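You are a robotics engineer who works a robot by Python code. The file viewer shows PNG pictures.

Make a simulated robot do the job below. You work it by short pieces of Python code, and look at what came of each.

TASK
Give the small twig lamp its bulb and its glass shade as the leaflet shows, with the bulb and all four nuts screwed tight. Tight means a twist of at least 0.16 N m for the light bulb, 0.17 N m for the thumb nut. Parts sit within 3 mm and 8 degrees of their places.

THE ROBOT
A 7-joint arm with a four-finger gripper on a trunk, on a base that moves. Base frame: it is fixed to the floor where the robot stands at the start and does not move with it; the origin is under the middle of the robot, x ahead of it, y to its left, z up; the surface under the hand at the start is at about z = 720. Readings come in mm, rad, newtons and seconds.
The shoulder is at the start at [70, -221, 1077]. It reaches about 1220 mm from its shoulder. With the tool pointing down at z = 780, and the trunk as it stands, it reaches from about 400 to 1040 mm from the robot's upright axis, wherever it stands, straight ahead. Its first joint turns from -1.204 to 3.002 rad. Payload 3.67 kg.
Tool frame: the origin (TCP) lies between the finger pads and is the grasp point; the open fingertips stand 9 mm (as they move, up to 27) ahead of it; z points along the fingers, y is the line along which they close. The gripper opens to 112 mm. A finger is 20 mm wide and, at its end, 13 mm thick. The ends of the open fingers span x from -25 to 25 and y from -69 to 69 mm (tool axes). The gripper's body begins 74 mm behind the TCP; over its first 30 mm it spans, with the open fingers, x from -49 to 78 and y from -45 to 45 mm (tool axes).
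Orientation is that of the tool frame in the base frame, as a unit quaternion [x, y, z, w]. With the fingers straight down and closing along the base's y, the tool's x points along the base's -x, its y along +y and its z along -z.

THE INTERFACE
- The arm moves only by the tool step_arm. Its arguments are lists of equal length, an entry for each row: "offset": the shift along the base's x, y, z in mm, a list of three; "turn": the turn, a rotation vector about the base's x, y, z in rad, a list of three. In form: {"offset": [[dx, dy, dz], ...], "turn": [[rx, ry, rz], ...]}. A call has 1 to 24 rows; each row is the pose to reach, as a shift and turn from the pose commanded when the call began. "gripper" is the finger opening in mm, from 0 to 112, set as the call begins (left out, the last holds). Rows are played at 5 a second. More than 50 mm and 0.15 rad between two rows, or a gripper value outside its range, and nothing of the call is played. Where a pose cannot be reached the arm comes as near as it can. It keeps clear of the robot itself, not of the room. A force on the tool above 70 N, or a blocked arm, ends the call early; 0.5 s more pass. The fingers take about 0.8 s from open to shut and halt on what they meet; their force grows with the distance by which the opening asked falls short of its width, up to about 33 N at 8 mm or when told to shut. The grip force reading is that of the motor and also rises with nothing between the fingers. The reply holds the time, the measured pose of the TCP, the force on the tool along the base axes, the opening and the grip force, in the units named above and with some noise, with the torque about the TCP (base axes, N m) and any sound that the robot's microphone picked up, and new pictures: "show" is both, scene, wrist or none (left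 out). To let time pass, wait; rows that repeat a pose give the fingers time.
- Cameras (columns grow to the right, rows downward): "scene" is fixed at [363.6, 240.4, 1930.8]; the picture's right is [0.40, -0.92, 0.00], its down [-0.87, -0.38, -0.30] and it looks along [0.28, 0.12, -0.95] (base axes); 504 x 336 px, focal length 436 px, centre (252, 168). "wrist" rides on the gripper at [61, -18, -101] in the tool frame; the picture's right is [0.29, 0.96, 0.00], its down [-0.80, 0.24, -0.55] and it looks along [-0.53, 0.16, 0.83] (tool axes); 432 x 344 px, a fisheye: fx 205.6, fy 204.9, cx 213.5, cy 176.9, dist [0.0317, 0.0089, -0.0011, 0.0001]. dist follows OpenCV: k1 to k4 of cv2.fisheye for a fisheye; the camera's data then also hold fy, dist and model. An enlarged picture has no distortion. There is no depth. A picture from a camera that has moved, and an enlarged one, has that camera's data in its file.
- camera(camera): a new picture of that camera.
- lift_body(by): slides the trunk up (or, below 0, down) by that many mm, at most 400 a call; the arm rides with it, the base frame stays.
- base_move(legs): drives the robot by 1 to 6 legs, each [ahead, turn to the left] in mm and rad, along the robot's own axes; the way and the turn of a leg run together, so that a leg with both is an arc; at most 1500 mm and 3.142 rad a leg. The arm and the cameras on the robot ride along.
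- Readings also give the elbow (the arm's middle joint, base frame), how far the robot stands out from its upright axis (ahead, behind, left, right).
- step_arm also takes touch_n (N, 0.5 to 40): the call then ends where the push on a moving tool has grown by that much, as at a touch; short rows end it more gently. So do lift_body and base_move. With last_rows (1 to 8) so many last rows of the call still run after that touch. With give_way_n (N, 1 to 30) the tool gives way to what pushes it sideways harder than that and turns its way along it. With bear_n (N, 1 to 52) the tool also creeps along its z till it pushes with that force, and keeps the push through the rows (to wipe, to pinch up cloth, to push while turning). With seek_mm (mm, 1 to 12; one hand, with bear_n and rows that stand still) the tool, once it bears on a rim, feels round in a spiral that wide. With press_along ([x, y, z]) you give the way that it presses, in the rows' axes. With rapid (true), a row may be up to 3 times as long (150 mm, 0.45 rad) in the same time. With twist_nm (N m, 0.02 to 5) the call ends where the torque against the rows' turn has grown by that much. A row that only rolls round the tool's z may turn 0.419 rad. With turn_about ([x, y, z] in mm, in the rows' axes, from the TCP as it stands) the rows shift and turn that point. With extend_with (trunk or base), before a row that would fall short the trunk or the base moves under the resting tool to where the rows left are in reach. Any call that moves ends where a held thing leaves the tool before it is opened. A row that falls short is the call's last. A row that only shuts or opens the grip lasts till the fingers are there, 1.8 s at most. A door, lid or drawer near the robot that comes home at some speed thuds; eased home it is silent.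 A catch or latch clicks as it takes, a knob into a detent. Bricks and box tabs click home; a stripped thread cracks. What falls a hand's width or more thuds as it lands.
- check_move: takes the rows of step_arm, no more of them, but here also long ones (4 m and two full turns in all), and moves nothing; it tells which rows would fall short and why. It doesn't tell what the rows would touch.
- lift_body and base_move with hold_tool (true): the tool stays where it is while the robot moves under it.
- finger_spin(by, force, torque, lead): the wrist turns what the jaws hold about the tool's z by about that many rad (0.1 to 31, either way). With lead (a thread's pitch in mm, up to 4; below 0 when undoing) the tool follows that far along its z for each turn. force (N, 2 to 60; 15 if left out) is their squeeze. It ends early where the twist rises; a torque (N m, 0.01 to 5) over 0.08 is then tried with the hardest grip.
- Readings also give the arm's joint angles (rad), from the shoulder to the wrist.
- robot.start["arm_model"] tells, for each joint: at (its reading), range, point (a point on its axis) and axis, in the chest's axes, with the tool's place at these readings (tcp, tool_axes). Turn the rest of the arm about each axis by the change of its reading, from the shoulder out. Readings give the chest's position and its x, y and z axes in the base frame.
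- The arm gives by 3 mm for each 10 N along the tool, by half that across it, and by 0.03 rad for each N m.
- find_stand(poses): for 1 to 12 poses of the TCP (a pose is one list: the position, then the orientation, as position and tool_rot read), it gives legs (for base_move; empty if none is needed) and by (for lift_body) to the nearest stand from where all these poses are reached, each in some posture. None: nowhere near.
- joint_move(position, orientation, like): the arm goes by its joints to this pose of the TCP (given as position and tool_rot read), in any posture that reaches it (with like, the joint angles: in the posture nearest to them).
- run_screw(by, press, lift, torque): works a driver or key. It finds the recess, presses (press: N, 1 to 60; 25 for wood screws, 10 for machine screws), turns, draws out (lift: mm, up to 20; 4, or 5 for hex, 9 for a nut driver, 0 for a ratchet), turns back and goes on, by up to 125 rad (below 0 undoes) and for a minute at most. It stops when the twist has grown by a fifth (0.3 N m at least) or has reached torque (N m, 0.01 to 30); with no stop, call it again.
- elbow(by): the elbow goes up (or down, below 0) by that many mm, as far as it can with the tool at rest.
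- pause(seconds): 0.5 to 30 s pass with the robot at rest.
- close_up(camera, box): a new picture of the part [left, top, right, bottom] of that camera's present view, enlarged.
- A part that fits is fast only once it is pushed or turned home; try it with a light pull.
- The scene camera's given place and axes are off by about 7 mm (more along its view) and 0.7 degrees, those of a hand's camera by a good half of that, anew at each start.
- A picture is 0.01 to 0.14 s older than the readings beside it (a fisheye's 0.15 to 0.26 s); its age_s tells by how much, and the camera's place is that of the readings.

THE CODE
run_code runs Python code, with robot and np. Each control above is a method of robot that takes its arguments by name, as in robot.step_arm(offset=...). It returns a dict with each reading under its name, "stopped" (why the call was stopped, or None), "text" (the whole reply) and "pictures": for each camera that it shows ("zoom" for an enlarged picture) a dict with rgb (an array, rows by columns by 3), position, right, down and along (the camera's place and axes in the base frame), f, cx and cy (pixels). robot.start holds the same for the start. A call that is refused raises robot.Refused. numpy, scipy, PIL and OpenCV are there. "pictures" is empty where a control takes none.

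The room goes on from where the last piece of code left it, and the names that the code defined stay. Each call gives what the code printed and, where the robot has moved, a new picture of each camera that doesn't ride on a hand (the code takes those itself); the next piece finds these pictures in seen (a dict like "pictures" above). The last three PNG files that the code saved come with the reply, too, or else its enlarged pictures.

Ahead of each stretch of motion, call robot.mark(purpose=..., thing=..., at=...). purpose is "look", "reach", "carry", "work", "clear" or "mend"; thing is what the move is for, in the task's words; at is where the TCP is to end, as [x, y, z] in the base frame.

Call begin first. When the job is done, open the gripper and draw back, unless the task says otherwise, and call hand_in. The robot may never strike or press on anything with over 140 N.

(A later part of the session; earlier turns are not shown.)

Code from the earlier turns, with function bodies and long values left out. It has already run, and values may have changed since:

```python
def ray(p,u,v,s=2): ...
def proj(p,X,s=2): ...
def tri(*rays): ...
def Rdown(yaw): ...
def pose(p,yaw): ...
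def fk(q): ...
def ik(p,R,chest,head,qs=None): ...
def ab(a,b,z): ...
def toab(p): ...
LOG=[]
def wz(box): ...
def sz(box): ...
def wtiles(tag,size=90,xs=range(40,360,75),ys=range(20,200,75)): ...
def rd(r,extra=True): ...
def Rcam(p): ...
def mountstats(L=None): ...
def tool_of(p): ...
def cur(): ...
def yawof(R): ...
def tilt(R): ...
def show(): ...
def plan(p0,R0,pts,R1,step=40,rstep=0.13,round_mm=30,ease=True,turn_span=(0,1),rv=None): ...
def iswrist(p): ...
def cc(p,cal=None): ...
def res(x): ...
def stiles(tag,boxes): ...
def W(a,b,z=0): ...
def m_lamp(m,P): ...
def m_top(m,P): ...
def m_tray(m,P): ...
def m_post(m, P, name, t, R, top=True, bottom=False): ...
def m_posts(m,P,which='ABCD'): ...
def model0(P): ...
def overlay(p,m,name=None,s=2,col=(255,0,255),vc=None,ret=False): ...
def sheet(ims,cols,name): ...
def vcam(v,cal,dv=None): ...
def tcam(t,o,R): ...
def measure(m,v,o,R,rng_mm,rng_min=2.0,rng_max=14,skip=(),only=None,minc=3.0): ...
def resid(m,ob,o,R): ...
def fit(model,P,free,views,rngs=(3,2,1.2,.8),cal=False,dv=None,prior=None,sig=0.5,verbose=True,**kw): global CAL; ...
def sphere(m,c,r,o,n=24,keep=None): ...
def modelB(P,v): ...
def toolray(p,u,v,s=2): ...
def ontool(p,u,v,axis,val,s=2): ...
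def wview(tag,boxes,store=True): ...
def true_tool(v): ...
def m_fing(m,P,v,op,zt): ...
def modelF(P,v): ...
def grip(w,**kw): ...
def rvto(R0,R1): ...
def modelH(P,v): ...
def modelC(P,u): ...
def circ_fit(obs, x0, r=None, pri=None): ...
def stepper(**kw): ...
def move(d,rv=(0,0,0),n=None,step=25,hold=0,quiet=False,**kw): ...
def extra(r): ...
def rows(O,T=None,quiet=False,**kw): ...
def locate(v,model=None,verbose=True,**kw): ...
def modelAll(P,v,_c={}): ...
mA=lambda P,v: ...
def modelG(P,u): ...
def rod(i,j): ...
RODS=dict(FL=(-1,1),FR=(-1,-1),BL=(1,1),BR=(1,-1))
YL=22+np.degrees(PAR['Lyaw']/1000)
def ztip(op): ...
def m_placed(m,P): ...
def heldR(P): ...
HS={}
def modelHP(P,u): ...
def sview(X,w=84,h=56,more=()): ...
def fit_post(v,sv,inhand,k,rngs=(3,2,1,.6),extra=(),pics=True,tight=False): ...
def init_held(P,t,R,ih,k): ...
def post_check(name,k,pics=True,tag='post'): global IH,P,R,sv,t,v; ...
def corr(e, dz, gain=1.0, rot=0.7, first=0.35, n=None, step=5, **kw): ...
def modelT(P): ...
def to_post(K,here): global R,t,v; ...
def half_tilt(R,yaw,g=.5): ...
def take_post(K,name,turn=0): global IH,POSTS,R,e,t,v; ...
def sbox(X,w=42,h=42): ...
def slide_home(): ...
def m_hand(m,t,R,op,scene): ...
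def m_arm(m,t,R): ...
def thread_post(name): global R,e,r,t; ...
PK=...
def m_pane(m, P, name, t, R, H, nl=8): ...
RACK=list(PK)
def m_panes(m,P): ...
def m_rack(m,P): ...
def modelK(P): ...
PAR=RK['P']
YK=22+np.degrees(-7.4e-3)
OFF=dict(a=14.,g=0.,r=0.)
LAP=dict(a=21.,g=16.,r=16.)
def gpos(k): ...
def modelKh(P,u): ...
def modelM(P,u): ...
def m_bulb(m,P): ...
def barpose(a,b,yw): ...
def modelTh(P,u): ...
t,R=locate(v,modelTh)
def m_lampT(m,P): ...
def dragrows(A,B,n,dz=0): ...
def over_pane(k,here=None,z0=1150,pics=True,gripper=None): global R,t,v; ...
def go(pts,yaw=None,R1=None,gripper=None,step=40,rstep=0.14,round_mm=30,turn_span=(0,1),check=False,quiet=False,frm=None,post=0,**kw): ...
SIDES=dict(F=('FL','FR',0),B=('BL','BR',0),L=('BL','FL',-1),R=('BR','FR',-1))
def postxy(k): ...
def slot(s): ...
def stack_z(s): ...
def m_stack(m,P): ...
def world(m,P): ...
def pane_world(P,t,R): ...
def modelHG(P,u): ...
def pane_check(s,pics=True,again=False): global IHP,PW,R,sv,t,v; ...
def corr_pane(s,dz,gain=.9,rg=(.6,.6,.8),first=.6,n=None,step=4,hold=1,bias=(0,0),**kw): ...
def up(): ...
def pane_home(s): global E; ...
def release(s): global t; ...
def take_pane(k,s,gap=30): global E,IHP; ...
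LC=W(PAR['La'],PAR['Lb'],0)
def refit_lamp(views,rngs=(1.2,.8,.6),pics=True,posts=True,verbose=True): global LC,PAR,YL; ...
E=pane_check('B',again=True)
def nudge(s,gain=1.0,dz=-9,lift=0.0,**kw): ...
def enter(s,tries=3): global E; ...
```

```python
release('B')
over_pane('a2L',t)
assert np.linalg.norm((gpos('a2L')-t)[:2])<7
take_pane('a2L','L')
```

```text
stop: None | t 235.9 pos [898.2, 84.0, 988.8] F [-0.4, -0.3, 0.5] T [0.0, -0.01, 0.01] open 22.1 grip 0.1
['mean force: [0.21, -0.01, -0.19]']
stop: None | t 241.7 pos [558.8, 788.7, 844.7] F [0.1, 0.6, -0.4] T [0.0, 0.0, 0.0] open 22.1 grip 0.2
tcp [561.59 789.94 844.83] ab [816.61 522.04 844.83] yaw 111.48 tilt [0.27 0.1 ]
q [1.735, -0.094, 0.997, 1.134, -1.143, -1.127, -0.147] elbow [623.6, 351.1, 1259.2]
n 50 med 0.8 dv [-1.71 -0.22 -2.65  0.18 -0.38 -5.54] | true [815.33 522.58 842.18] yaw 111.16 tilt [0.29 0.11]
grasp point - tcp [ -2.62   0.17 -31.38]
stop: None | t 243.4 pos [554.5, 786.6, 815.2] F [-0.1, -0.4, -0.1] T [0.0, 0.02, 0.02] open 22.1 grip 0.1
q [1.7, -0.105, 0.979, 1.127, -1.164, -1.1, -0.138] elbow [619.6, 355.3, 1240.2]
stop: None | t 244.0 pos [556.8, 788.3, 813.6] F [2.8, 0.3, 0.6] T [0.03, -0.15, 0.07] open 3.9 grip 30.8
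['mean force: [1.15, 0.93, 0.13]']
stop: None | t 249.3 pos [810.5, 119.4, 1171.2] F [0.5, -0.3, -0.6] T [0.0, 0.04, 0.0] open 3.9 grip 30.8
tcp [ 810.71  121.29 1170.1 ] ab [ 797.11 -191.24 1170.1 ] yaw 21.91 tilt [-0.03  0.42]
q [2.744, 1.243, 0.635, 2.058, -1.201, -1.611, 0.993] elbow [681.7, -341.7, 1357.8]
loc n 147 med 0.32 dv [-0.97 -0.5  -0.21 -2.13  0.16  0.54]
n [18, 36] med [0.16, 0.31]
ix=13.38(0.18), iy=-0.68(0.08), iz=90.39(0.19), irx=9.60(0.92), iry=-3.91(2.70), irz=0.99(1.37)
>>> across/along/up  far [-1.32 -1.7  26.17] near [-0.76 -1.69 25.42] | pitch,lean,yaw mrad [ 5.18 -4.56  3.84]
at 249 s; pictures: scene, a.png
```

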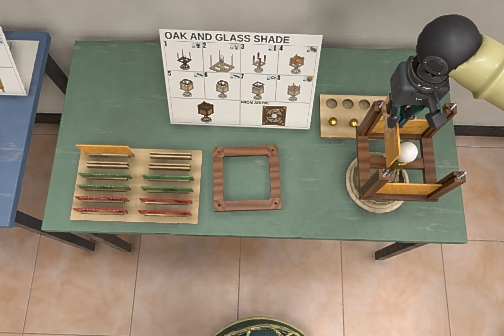

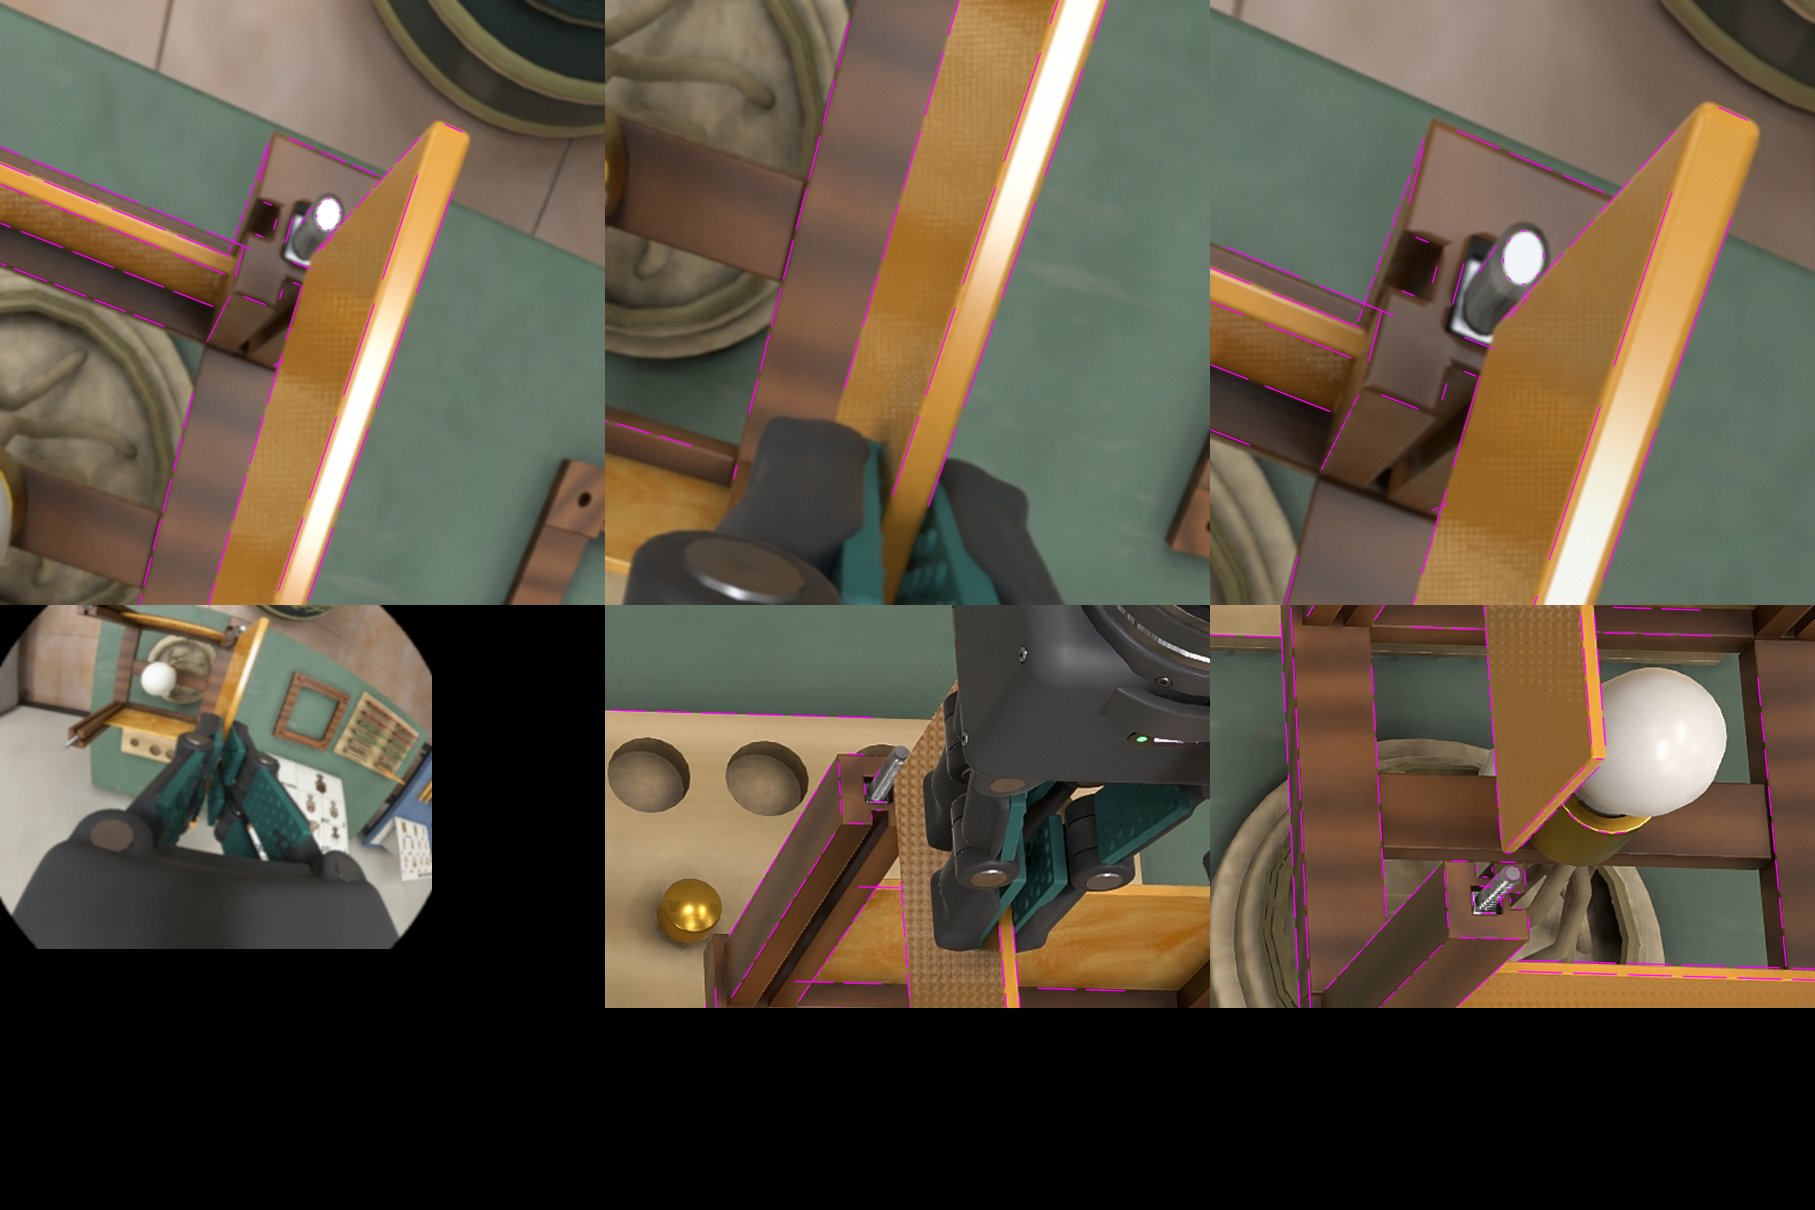

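```python
def place(s):
    global E
    corr_pane(s,11-up(),gain=.9,rg=(.5,.6,.9),first=.4,step=6);E=pane_check(s,again=True,pics=False)
    if max(abs(E['far'][0]),abs(E['near'][0]))>.3 or abs(E['far'][1])>.6:
        corr_pane(s,3.5-up(),gain=.9,rg=(0,0,.8),first=.5,touch_n=3) ;E=pane_check(s,again=True,pics=False)
    if enter(s): return pane_home(s)
    print('NOT ENTERED');return 99
g_=place('L')
```

```text
cmd [0.98 1.76 0.  ] -14.422694897310294 [-2.59  0.   -3.46]
stop: None | t 250.2 pos [811.4, 119.2, 1155.9] F [-0.6, -0.7, -1.6] T [-0.03, -0.02, 0.01] open 3.9 grip 31.3
loc n 141 med 0.38 dv [-1.78  1.04  0.97  0.15 -0.22  0.38]
n [17, 36] med [0.11, 0.19]
ix=13.48(0.15), iy=-0.66(0.07), iz=90.97(0.17), irx=10.35(0.90), iry=-5.28(2.17), irz=1.30(1.11)
>>> across/along/up  far [-0.88 -0.54 13.02] near [-1.65 -0.53 12.06] | pitch,lean,yaw mrad [ 6.67 -3.47 -5.39]
cmd [1.08 0.48 0.  ] -8.559416066882704 [-0.    0.    4.31]
stop: None | t 251.3 pos [813.0, 117.4, 1147.4] F [-0.3, -0.3, -1.0] T [0.01, -0.01, 0.0] open 3.9 grip 30.7
loc n 141 med 0.31 dv [-0.88 -0.97  0.11 -0.6  -1.55 -0.12]
n [19, 35] med [0.08, 0.09]
ix=13.52(0.14), iy=-0.68(0.07), iz=90.70(0.16), irx=9.68(0.87), iry=-3.76(2.02), irz=1.35(1.07)
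>>> across/along/up  far [1.36 0.05 3.9 ] near [0.57 0.05 3.29] | pitch,lean,yaw mrad [ 4.22 -3.59 -5.48]
cmd [-0.82  0.    0.  ] 5.466216912585708
stop: None | t 253.7 pos [813.3, 118.6, 1134.4] F [-0.5, -0.4, -0.8] T [-0.02, -0.01, 0.0] open 3.9 grip 30.7
loc n 127 med 0.32 dv [ 0.71  1.18 -0.39 -2.59  1.76 -0.05]
n [20, 31] med [0.24, 0.35]
ix=13.38(0.17), iy=-0.78(0.07), iz=90.02(0.19), irx=9.62(0.98), iry=-3.15(2.41), irz=1.51(1.12)
>>> across/along/up  far [-0.03  0.11 -8.83] near [ 0.43  0.11 -7.81] | pitch,lean,yaw mrad [-7.06 -3.72  3.21]
stop: stopped in row 23: the force on the tool changed by as much as was asked; the commanded pose now lies on the row's line, as far along as the tool got | t 260.6 pos [813.2, 118.5, 993.4] F [0.3, 0.1, 1.1] T [0.08, -0.04, 0.03] open 3.9 grip 30.6
["stopped in row 23: the force on the tool changed by as much as was asked; the commanded pose now lies on the row's line, as far along as the tool got"]
q [2.56, 1.285, 0.49, 2.133, -1.419, -1.347, 1.025] [699.6, -342.6, 1311.7]
loc n 28 med 0.3 dv [-1.15  0.34  1.11 -2.33  1.77  1.18]
n [14, 13] med [0.48, 0.34]
ix=13.38(0.50), iy=-0.65(0.08), iz=90.16(0.30), irx=8.63(1.22), iry=-3.63(3.87), irz=1.47(1.37)
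>>> across/along/up  far [  -0.91    0.37 -148.76] near [  -0.52    0.37 -149.16] | pitch,lean,yaw mrad [2.73 0.8  2.76]
gap under the pane [np.float64(1.24), np.float64(0.84)]
at 261 s; pictures: scene, a.png
```

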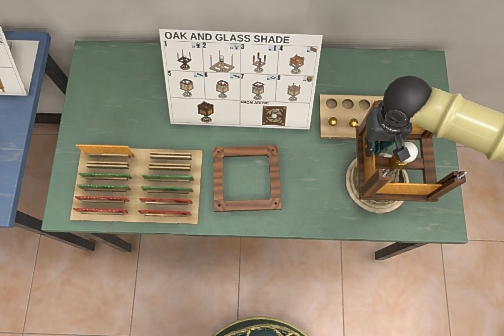

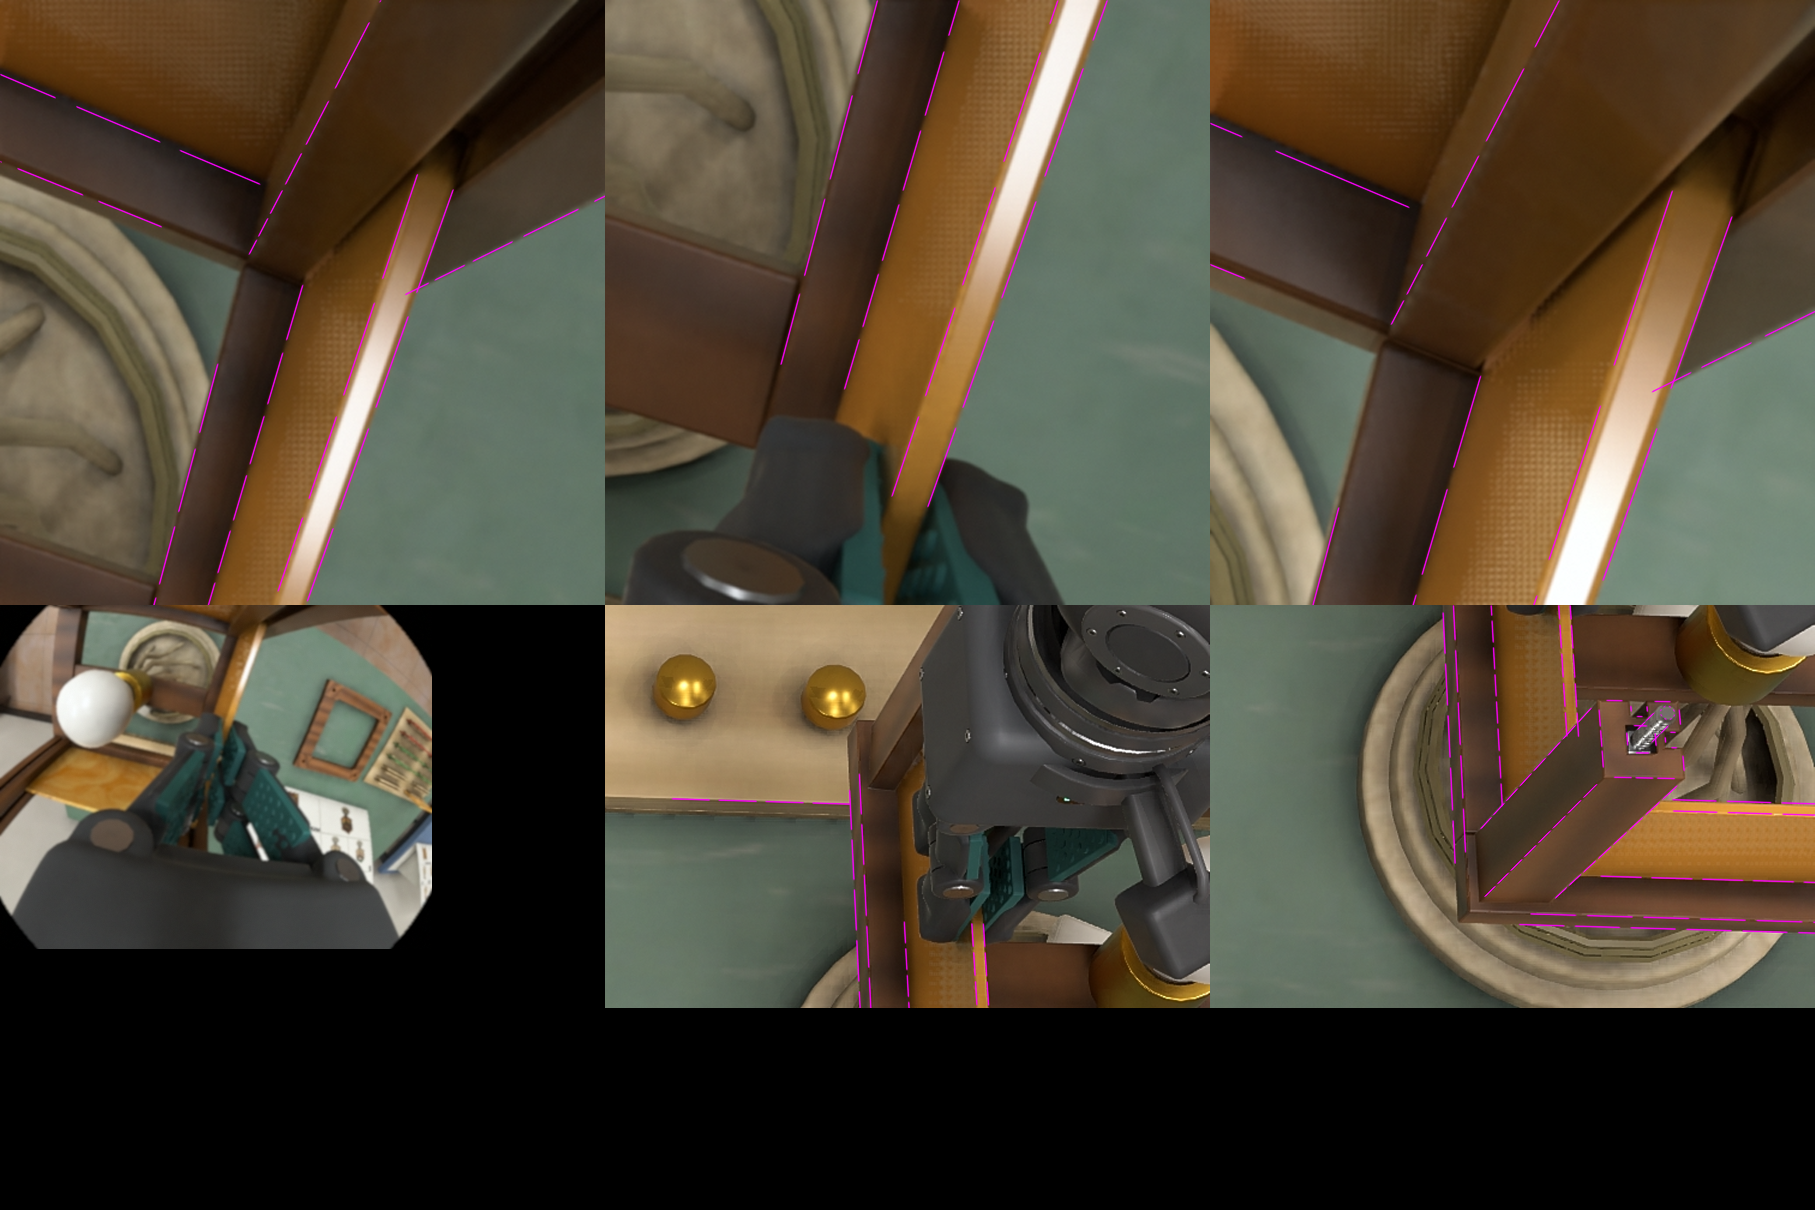

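```python
def refit_rack():
    global PAR
    sv_=stiles('rack',[(62,138),(130,138),(62,178),(130,178)])
    def shifted(P):
        Q=dict(P);c=np.array([P['Ka'],P['Kb']]);Rr=Rz(P['Kdy']/1000)[:2,:2]
        for k in PK:
            Q[k+'a'],Q[k+'b']=c+Rr@(np.array([P[k+'a'],P[k+'b']])-c)+[P['Kda'],P['Kdb']];Q[k+'y']=P[k+'y']+P['Kdy']
        Q['Ka']+=P['Kda'];Q['Kb']+=P['Kdb'];Q['Kyaw']+=P['Kdy'];return Q
    Q=dict(PAR,Kda=0.,Kdb=0.,Kdy=0.)
    F_=fit(lambda P:modelK(shifted(P)),Q,['Kda','Kdb','Kdy'],[sv_],rngs=(3,1.5,.8),only=['G','rack']);PAR=shifted(F_['P'])
refit_rack()
release('L')
over_pane('a1L',t)
```

```text
n [261] med [0.18]
Kda=-0.01(0.04), Kdb=0.03(0.06), Kdy=0.11(0.35)
stop: None | t 261.2 pos [812.7, 118.7, 993.7] F [0.8, 0.1, -0.5] T [-0.02, -0.02, 0.01] open 22.0 grip 0.1
['mean force: [0.19, 0.2, 0.64]']
stop: None | t 266.8 pos [589.2, 798.1, 846.2] F [0.3, 0.0, -0.3] T [0.02, 0.02, 0.02] open 22.0 grip 0.2
tcp [589.98 799.6  846.22] ab [846.56 520.37 846.22] yaw 111.47 tilt [0.03 0.25]
q [1.689, -0.082, 1.042, 1.052, -1.178, -1.176, -0.206] elbow [628.4, 351.2, 1237.0]
n 83 med 0.41 dv [-1.8   0.36 -0.66 -1.36 -1.38 -0.02] | true [845.1  521.2  845.44] yaw 111.46 tilt [0.11 0.17]
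grasp point - tcp [  1.54   1.3  -34.64]
at 267 s; pictures: scene, a.png
```

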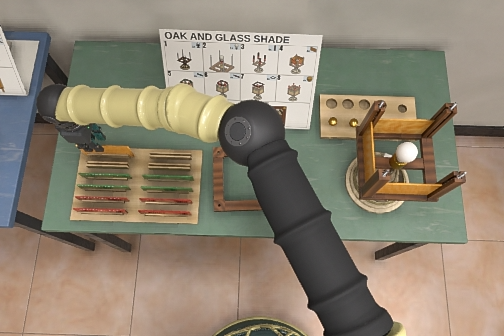

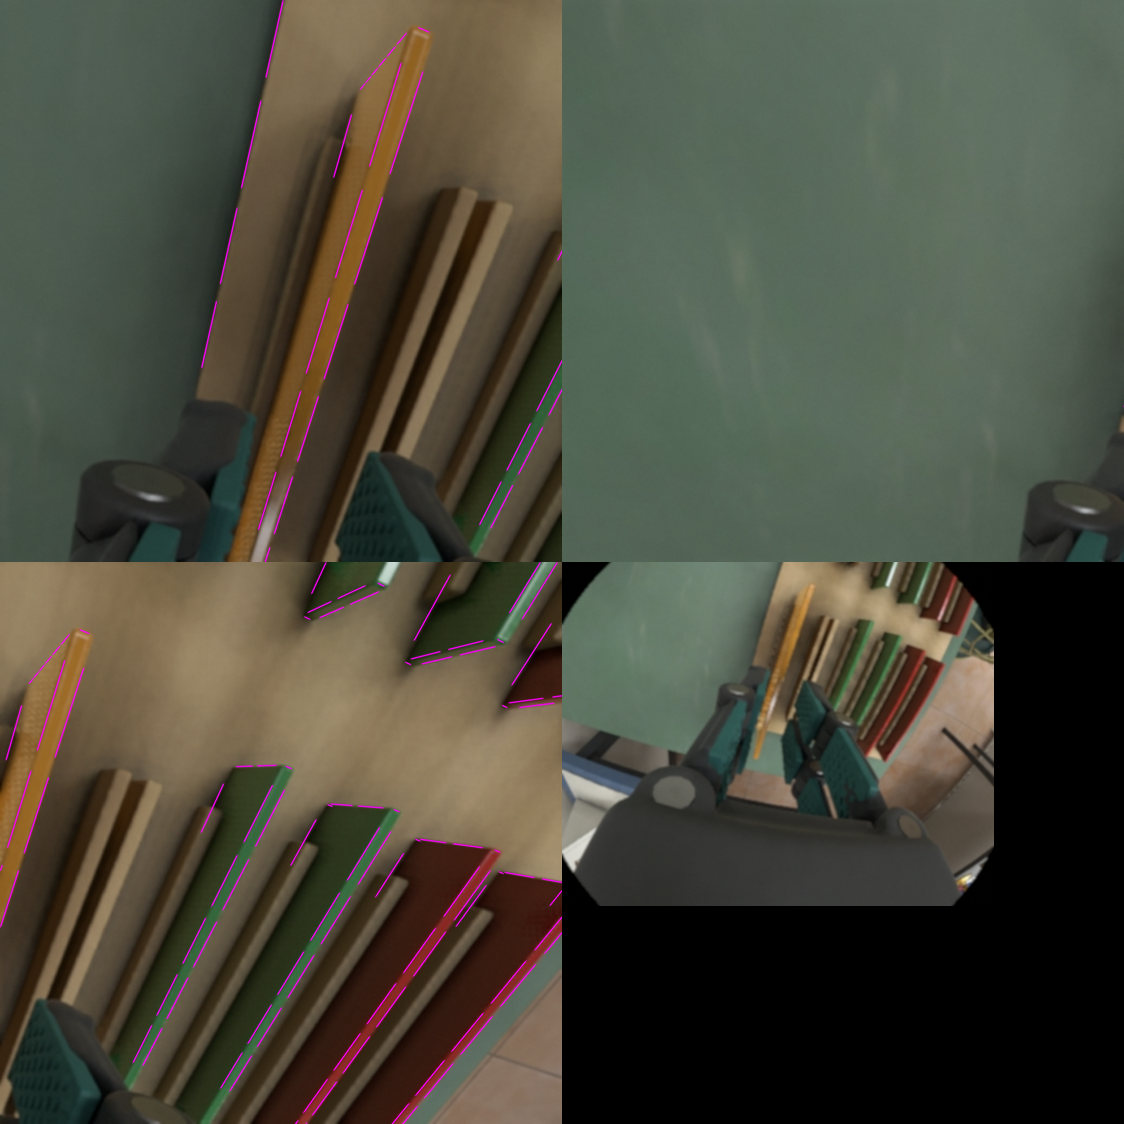

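```python
LB=[(350,95),(390,95),(345,155),(390,150),(365,125)]
refit_lamp([stiles('lamp4',LB)])
take_pane('a1L','R')
```

```text
n [242] med [0.22]
La=784.14(0.06), Lb=-272.99(0.06), Lyaw=-6.42(0.61), FLda=-0.25(0.13), FLdb=0.14(0.12), FLdy=21.47(7.06), FRda=-0.27(0.11), FRdb=0.13(0.13), FRdy=16.89(7.11), BLda=-0.22(0.16), BLdb=0.04(0.12), BLdy=-61.82(11.32), BRda=0.40(0.13), BRdb=-0.11(0.13), BRdy=15.88(8.37)
stop: None | t 269.3 pos [589.6, 801.4, 809.4] F [-0.3, 0.5, 0.1] T [0.01, 0.02, 0.05] open 22.0 grip 0.1
q [1.655, -0.103, 1.018, 1.016, -1.18, -1.15, -0.218] elbow [619.3, 359.3, 1213.7]
stop: None | t 270.7 pos [588.9, 802.9, 810.6] F [-0.8, -1.5, 0.0] T [-0.08, 0.09, 0.07] open 4.0 grip 30.4
['mean force: [-0.61, -0.52, -0.11]']
stop: None | t 276.7 pos [866.7, -25.9, 1171.6] F [-0.3, -0.3, -0.9] T [0.01, -0.04, -0.03] open 4.0 grip 30.2
tcp [ 868.09  -24.67 1172.17] ab [ 795.64 -348.07 1172.17] yaw 21.73 tilt [-0.05 -0.61]
q [2.677, 1.566, 0.888, 1.97, -1.395, -1.969, 0.771] elbow [658.2, -413.5, 1207.0]
loc n 115 med 0.56 dv [ 0.09 -0.77 -0.44  0.94 -0.06  1.37]
n [22, 39] med [0.73, 0.33]
ix=14.85(0.15), iy=0.64(0.09), iz=86.14(0.16), irx=-9.43(1.19), iry=-1.77(2.44), irz=0.33(1.17)
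>>> across/along/up  far [-4.69 -3.52 31.92] near [-3.75 -3.51 32.3 ] | pitch,lean,yaw mrad [-2.65  0.73  6.53]
at 277 s; pictures: scene, b.png, a.png
```

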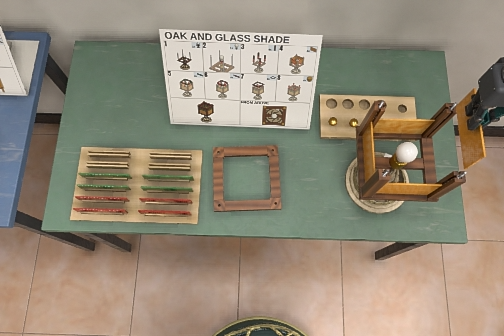

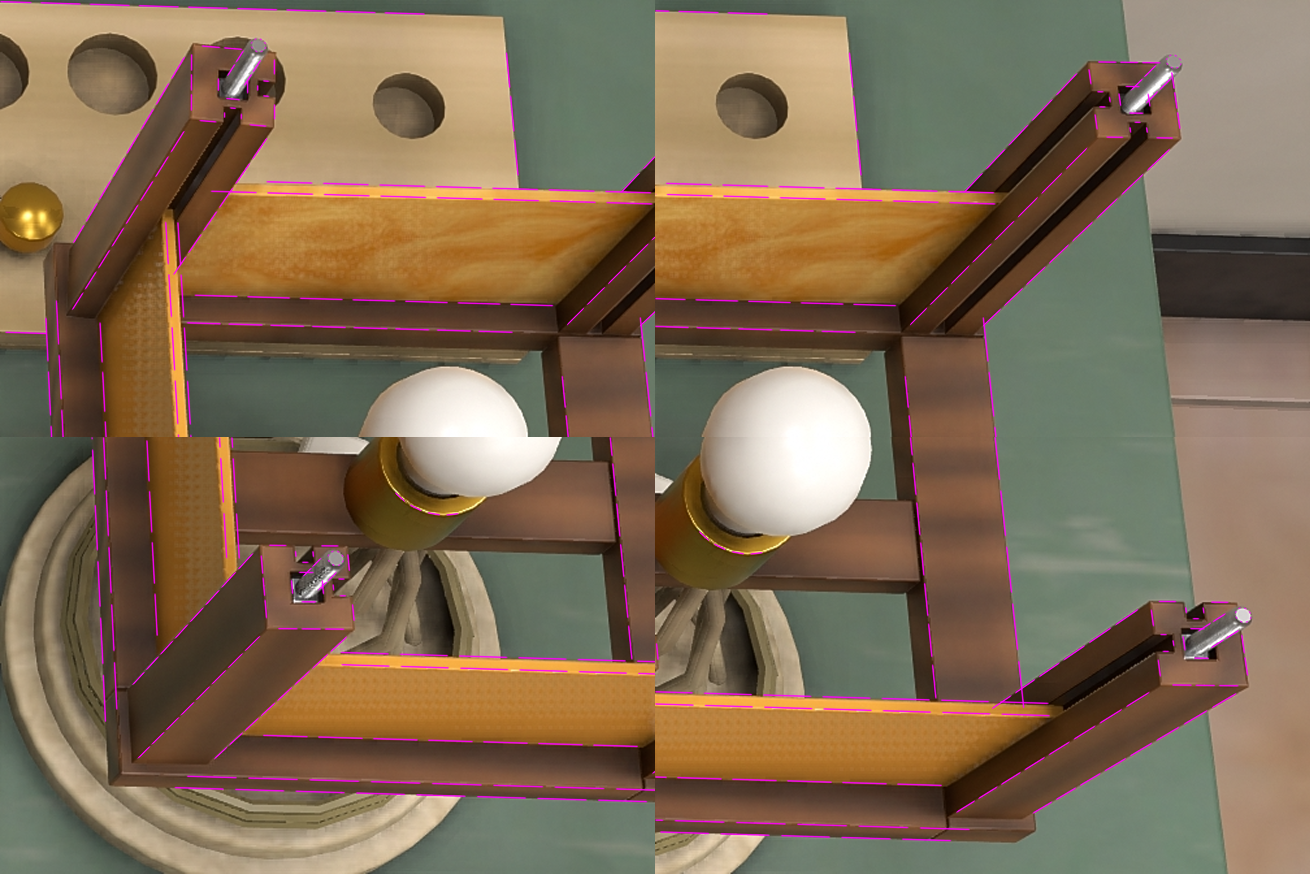

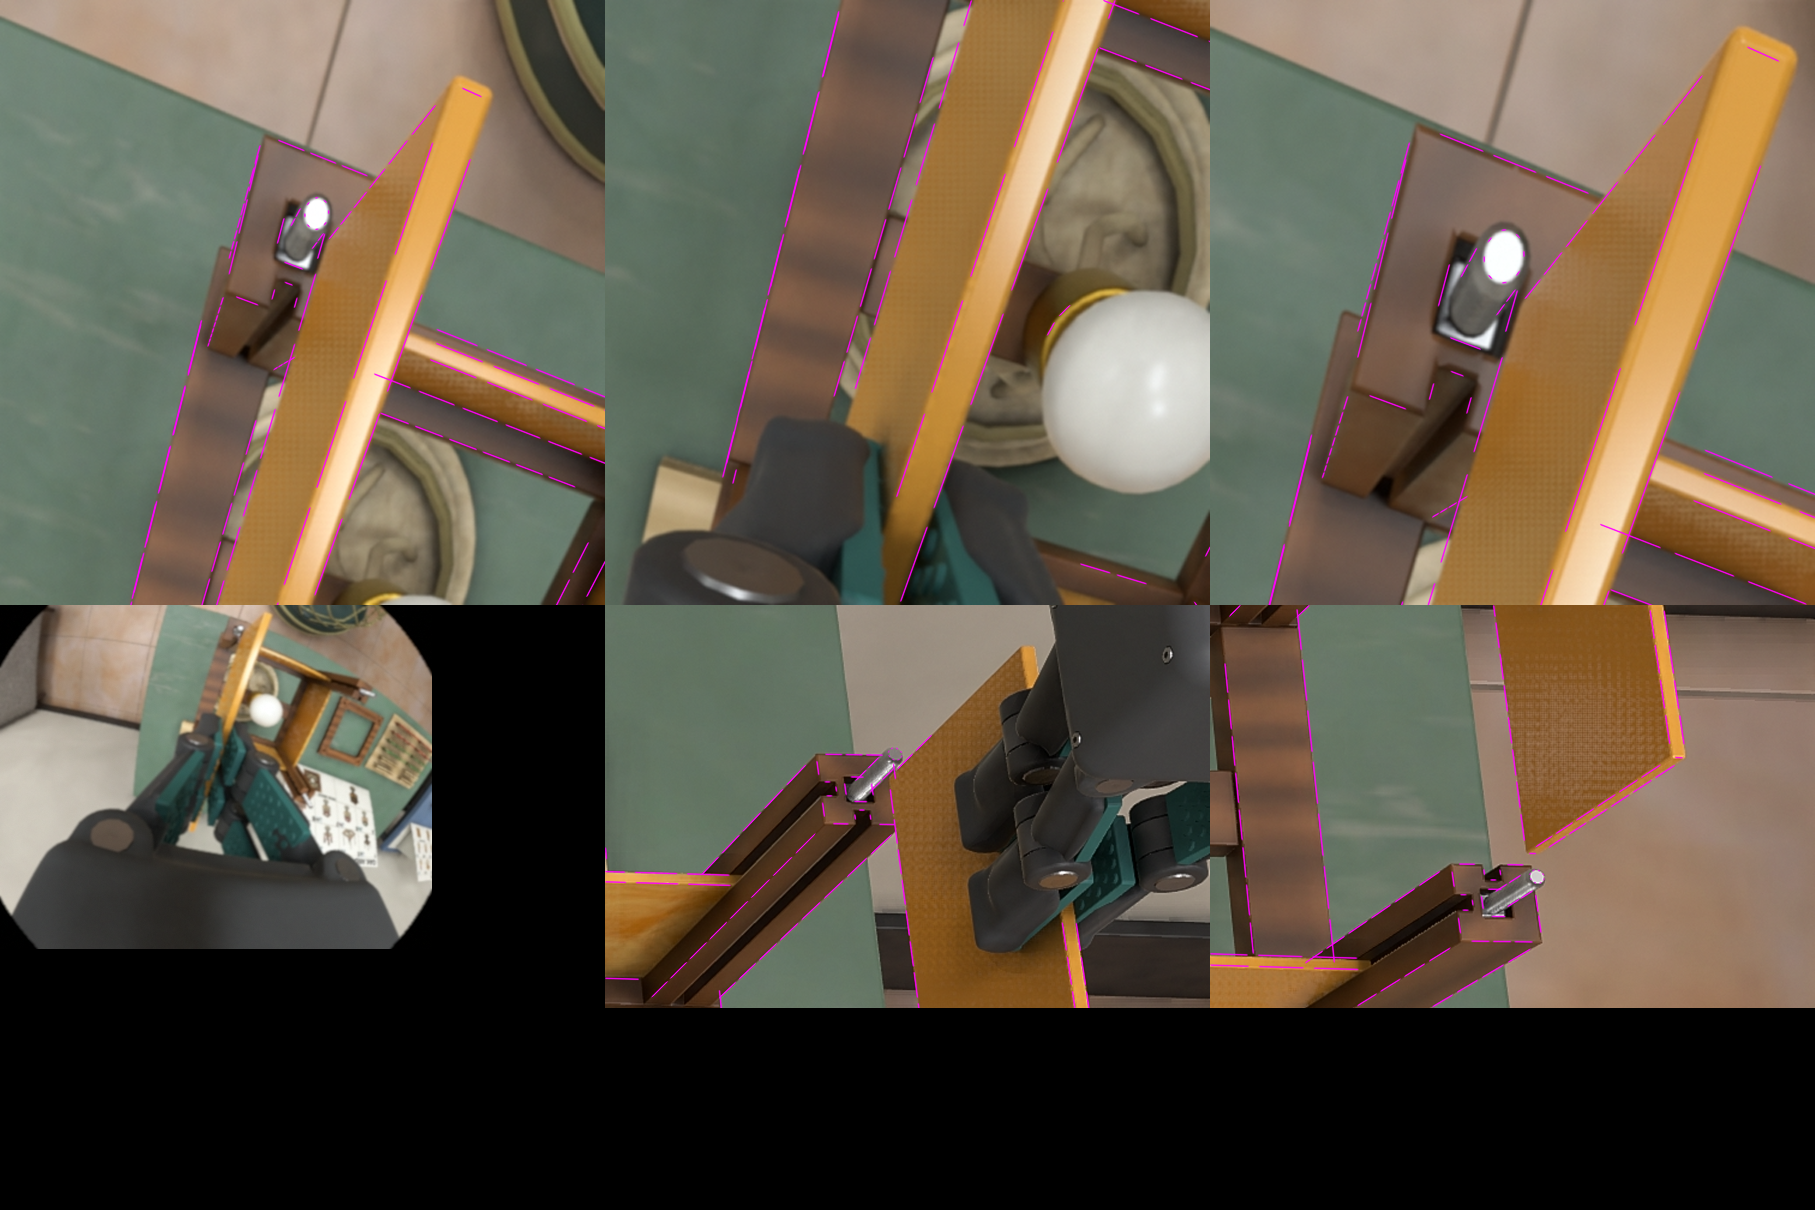

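```python
g_=place('R')
```

```text
cmd [3.89 3.17 0.  ] -20.91805479966729 [ 0.    0.   -5.88]
stop: None | t 278.5 pos [877.4, -31.3, 1149.4] F [-0.2, 0.0, -1.0] T [0.01, -0.04, 0.01] open 4.0 grip 30.6
loc n 92 med 0.51 dv [-1.3   0.9  -0.75  0.26 -0.49  2.26]
n [22, 19] med [0.2, 0.41]
ix=15.25(0.14), iy=0.73(0.08), iz=85.32(0.28), irx=-12.63(0.95), iry=-2.07(2.28), irz=1.37(1.08)
>>> across/along/up  far [2.64 1.93 9.94] near [2.41 1.93 9.94] | pitch,lean,yaw mrad [ 0.06 10.16 -1.6 ]
cmd [-2.27 -1.73  0.  ] -6.435429119328546 [-0. -0.  0.]
stop: None | t 279.5 pos [874.3, -30.3, 1143.8] F [0.4, -0.7, -1.3] T [0.03, -0.04, -0.01] open 4.0 grip 30.4
loc n 92 med 0.46 dv [-0.63  0.46 -0.31 -1.23 -1.67  2.62]
n [21, 40] med [0.4, 0.48]
ix=15.06(0.13), iy=0.56(0.07), iz=84.61(0.13), irx=-12.40(0.87), iry=-1.86(1.91), irz=2.08(0.99)
>>> across/along/up  far [0.96 0.14 4.94] near [0.55 0.14 4.76] | pitch,lean,yaw mrad [ 1.24  9.59 -2.85]
cmd [-0.64  0.    0.  ] 0
stop: None | t 282.5 pos [872.8, -28.5, 1130.4] F [-0.6, 0.7, -0.9] T [0.0, 0.02, 0.01] open 4.0 grip 31.1
loc n 92 med 0.48 dv [-0.86  1.05 -0.81 -0.48 -1.    1.67]
n [21, 33] med [0.41, 0.56]
ix=14.95(0.16), iy=0.55(0.07), iz=84.79(0.15), irx=-11.16(0.91), iry=-4.26(2.24), irz=1.69(1.06)
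>>> across/along/up  far [-0.01  0.62 -7.09] near [-0.33  0.62 -7.35] | pitch,lean,yaw mrad [ 1.79  7.46 -2.21]
stop: stopped in row 23: the force on the tool changed by as much as was asked; the commanded pose now lies on the row's line, as far along as the tool got | t 289.4 pos [874.3, -28.9, 989.3] F [0.3, 0.1, -0.3] T [0.04, -0.11, -0.04] open 4.0 grip 30.6
["stopped in row 23: the force on the tool changed by as much as was asked; the commanded pose now lies on the row's line, as far along as the tool got"]
q [2.524, 1.698, 0.738, 2.046, -1.613, -1.726, 0.735] [626.9, -434.7, 1139.5]
loc n 37 med 0.33 dv [-0.97  1.31 -0.15  1.04  1.44 -1.88]
n [13, 19] med [0.28, 0.54]
ix=14.86(0.50), iy=0.10(0.08), iz=85.01(0.21), irx=-3.28(1.15), iry=-2.72(3.55), irz=1.46(1.29)
>>> across/along/up  far [   0.51    0.29 -149.59] near [  -0.1     0.29 -149.78] | pitch,lean,yaw mrad [ 1.32  2.22 -4.25]
gap under the pane [np.float64(0.41), np.float64(0.22)]
at 289 s; pictures: scene, a.png
```

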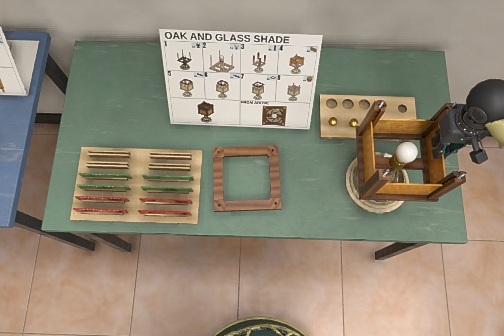

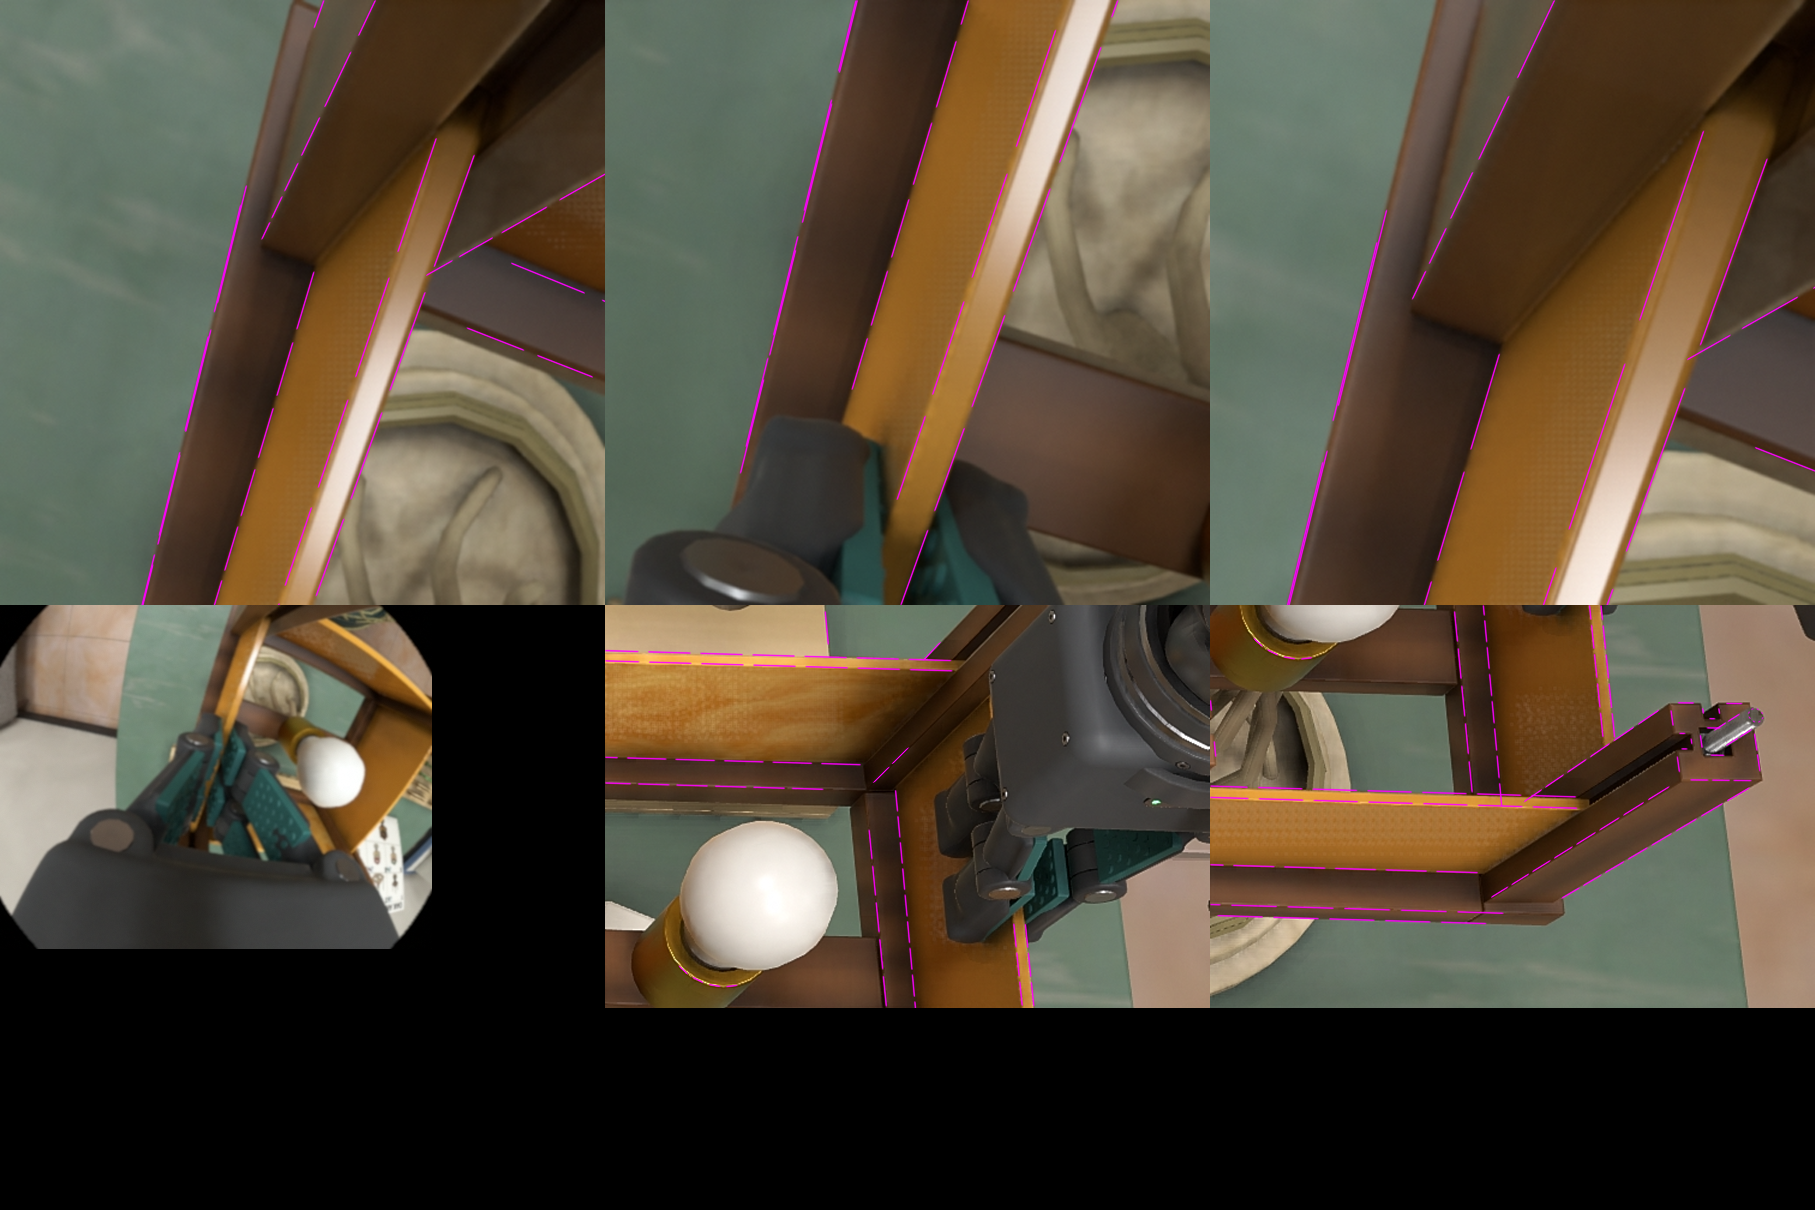

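```python
def place(s):
    global E
    corr_pane(s,11-up(),gain=.7,rg=(.5,.6,.8),first=.4,step=6);E=pane_check(s,again=True,pics=False)
    if max(abs(E['far'][0]),abs(E['near'][0]))>.3 or abs(E['far'][1])>.6:
        corr_pane(s,3.5-up(),gain=.9,rg=(0,0,.8),first=.5,touch_n=3) ;E=pane_check(s,again=True,pics=False)
    if enter(s): return pane_home(s)
    print('NOT ENTERED');return 99
release('R')
over_pane('g1R',t)
```

```text
stop: None | t 290.1 pos [874.1, -30.0, 988.1] F [0.4, 0.0, -0.2] T [0.02, 0.03, 0.01] open 22.0 grip 0.0
['mean force: [0.12, 0.36, -0.2]']
stop: None | t 295.1 pos [601.6, 594.7, 799.0] F [-0.3, -0.2, 0.2] T [0.02, 0.02, 0.01] open 22.0 grip 0.0
tcp [601.58 595.73 800.17] ab [780.94 326.99 800.17] yaw 111.59 tilt [-0.03  0.25]
q [1.751, 0.276, 0.993, 1.66, -1.422, -1.035, 0.059] elbow [741.2, 202.2, 1259.2]
n 49 med 0.34 dv [-0.06  0.44 -0.17 -0.99  0.94  0.32] | true [780.91 327.36 799.98] yaw 111.6 tilt [-0.08  0.2 ]
grasp point - tcp [ -3.41   1.75 -31.48]
at 295 s; pictures: scene, a.png
```

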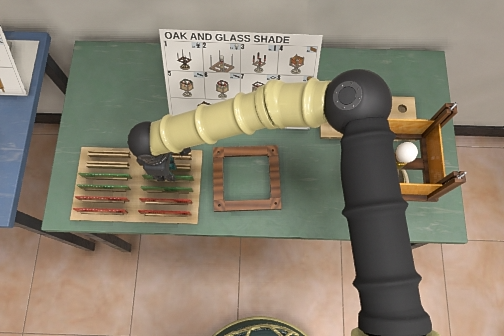

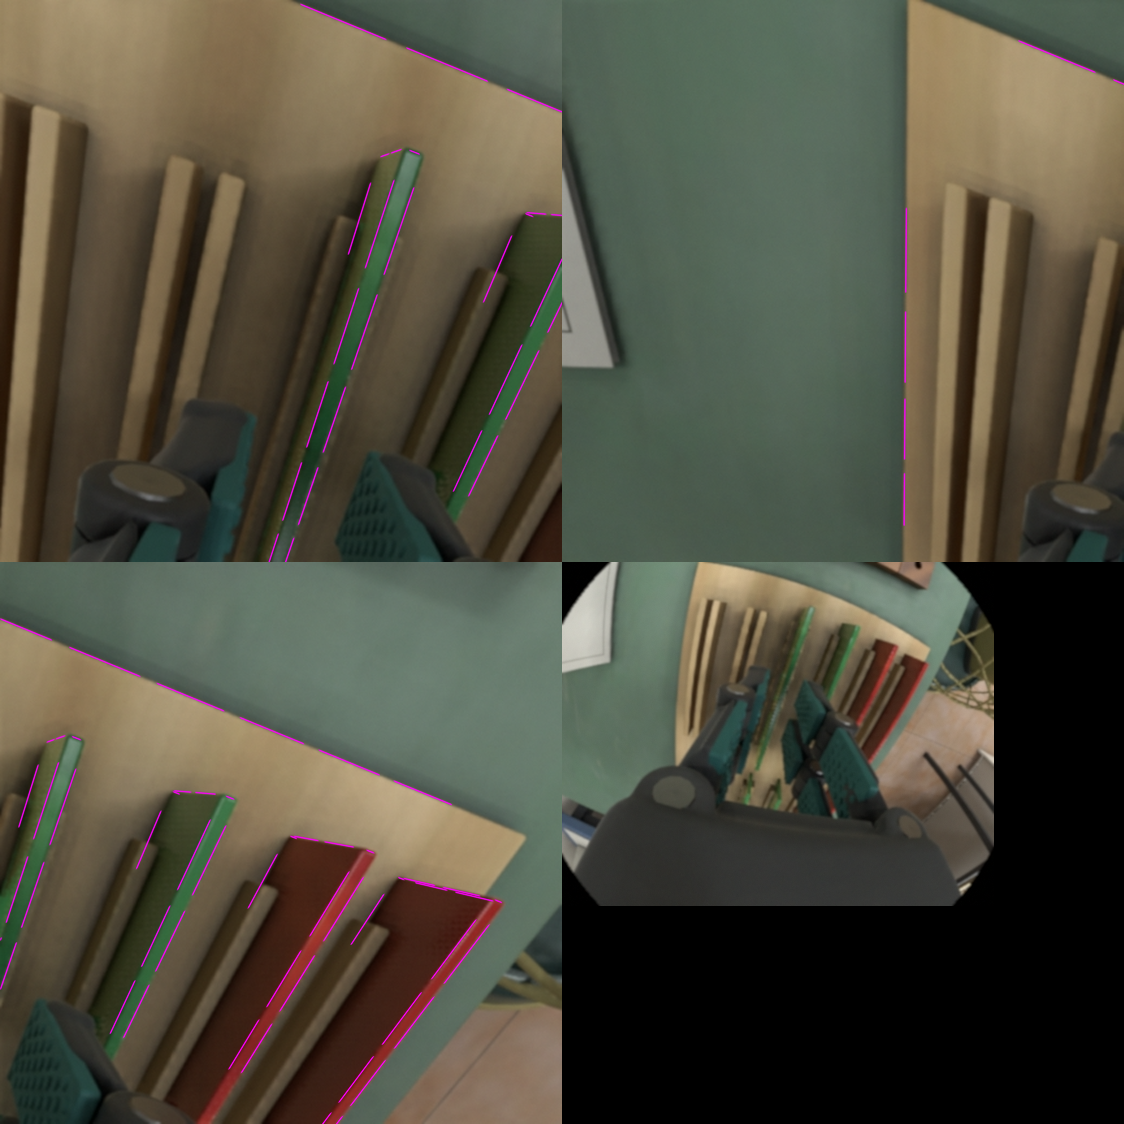

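```python
def take_pane(k,s,gap=30):
    global IHP,E
    g=gpos(k);d=g-t;d[:2]*=.75
    go(t+d,R1=R if abs(tilt(R)).max()<.4 else half_tilt(R,YK+90),frm=(t,R),step=14,touch_n=5,quiet=True,gripper=15)
    assert LOG[-1][0]['stopped'] is None
    r=grip(0,quiet=True);assert 1<r['opening']<7
    c=k[0];RACK.remove(k);iz=27-LAP[c]+PAR['H'+c]
    IHP=dict(ix=OFF[c],iy=0.,iz=iz,irx=0.,iry=0.,irz=0.);HS['c']=c
    HS['pri']=dict(ix=(OFF[c],2),iy=(0.,.6),iz=(iz,2),irx=(0,15),iry=(0,6),irz=(0.8,2.))
    c0,Rs=slot(s);top=PAR['Lz']+PAR['PL'];tgt=c0+Rs[:,1]*OFF[c];T_=toab(tgt);p0=toab(cur()[0])
    robot.mark(purpose='carry',thing='glass pane',at=(tgt+[0,0,stack_z(s)+iz]).tolist())
    zc=top+62+iz
    pts=[W(p0[0],p0[1],p0[2]+85),W(p0[0]*.3+T_[0]*.7,20,zc+5),W(T_[0],T_[1],zc+3),W(T_[0],T_[1],top+gap+iz)]
    go(pts,R1=half_tilt(cur()[1],YL+90+90*SIDES[s][2]),round_mm=45,step=49,turn_span=(.12,.8),post=1)
    E=pane_check(s)
    HS['pri']={k:(IHP[k],sg) for k,sg in dict(ix=.5,iy=.4,iz=.8,irx=5,iry=4,irz=1.5).items()}
take_pane('g1R','F')
```

```text
stop: None | t 296.9 pos [596.6, 596.4, 768.8] F [0.5, 0.3, -0.4] T [-0.01, -0.02, 0.0] open 14.9 grip 0.0
q [1.71, 0.255, 0.976, 1.637, -1.452, -1.009, 0.073] elbow [740.5, 215.1, 1244.2]
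stop: None | t 297.8 pos [596.9, 596.4, 768.5] F [-0.1, 0.2, -0.5] T [-0.01, -0.01, -0.02] open 3.9 grip 30.5
['mean force: [-0.12, 0.34, 0.36]']
stop: None | t 302.3 pos [752.9, 9.5, 1128.3] F [-0.1, -0.4, -0.2] T [-0.04, 0.03, 0.0] open 3.9 grip 30.5
tcp [ 754.02   10.34 1128.22] ab [ 702.99 -272.88 1128.22] yaw 111.54 tilt [0.03 0.24]
q [2.513, 1.63, 1.04, 2.264, -1.337, -1.915, -0.545] elbow [643.2, -426.8, 1181.2]
loc n 128 med 0.51 dv [-0.76  0.54 -0.39 -2.96  1.2   1.19]
n [11, 17] med [0.25, 0.42]
ix=1.39(0.17), iy=-0.16(0.09), iz=44.59(0.48), irx=-3.99(2.82), iry=-0.34(4.41), irz=0.80(1.76)
>>> across/along/up  far [-1.69 -1.34 29.68] near [-1.45 -1.34 29.43] | pitch,lean,yaw mrad [1.7  4.15 1.66]
at 302 s; pictures: scene, a.png
```

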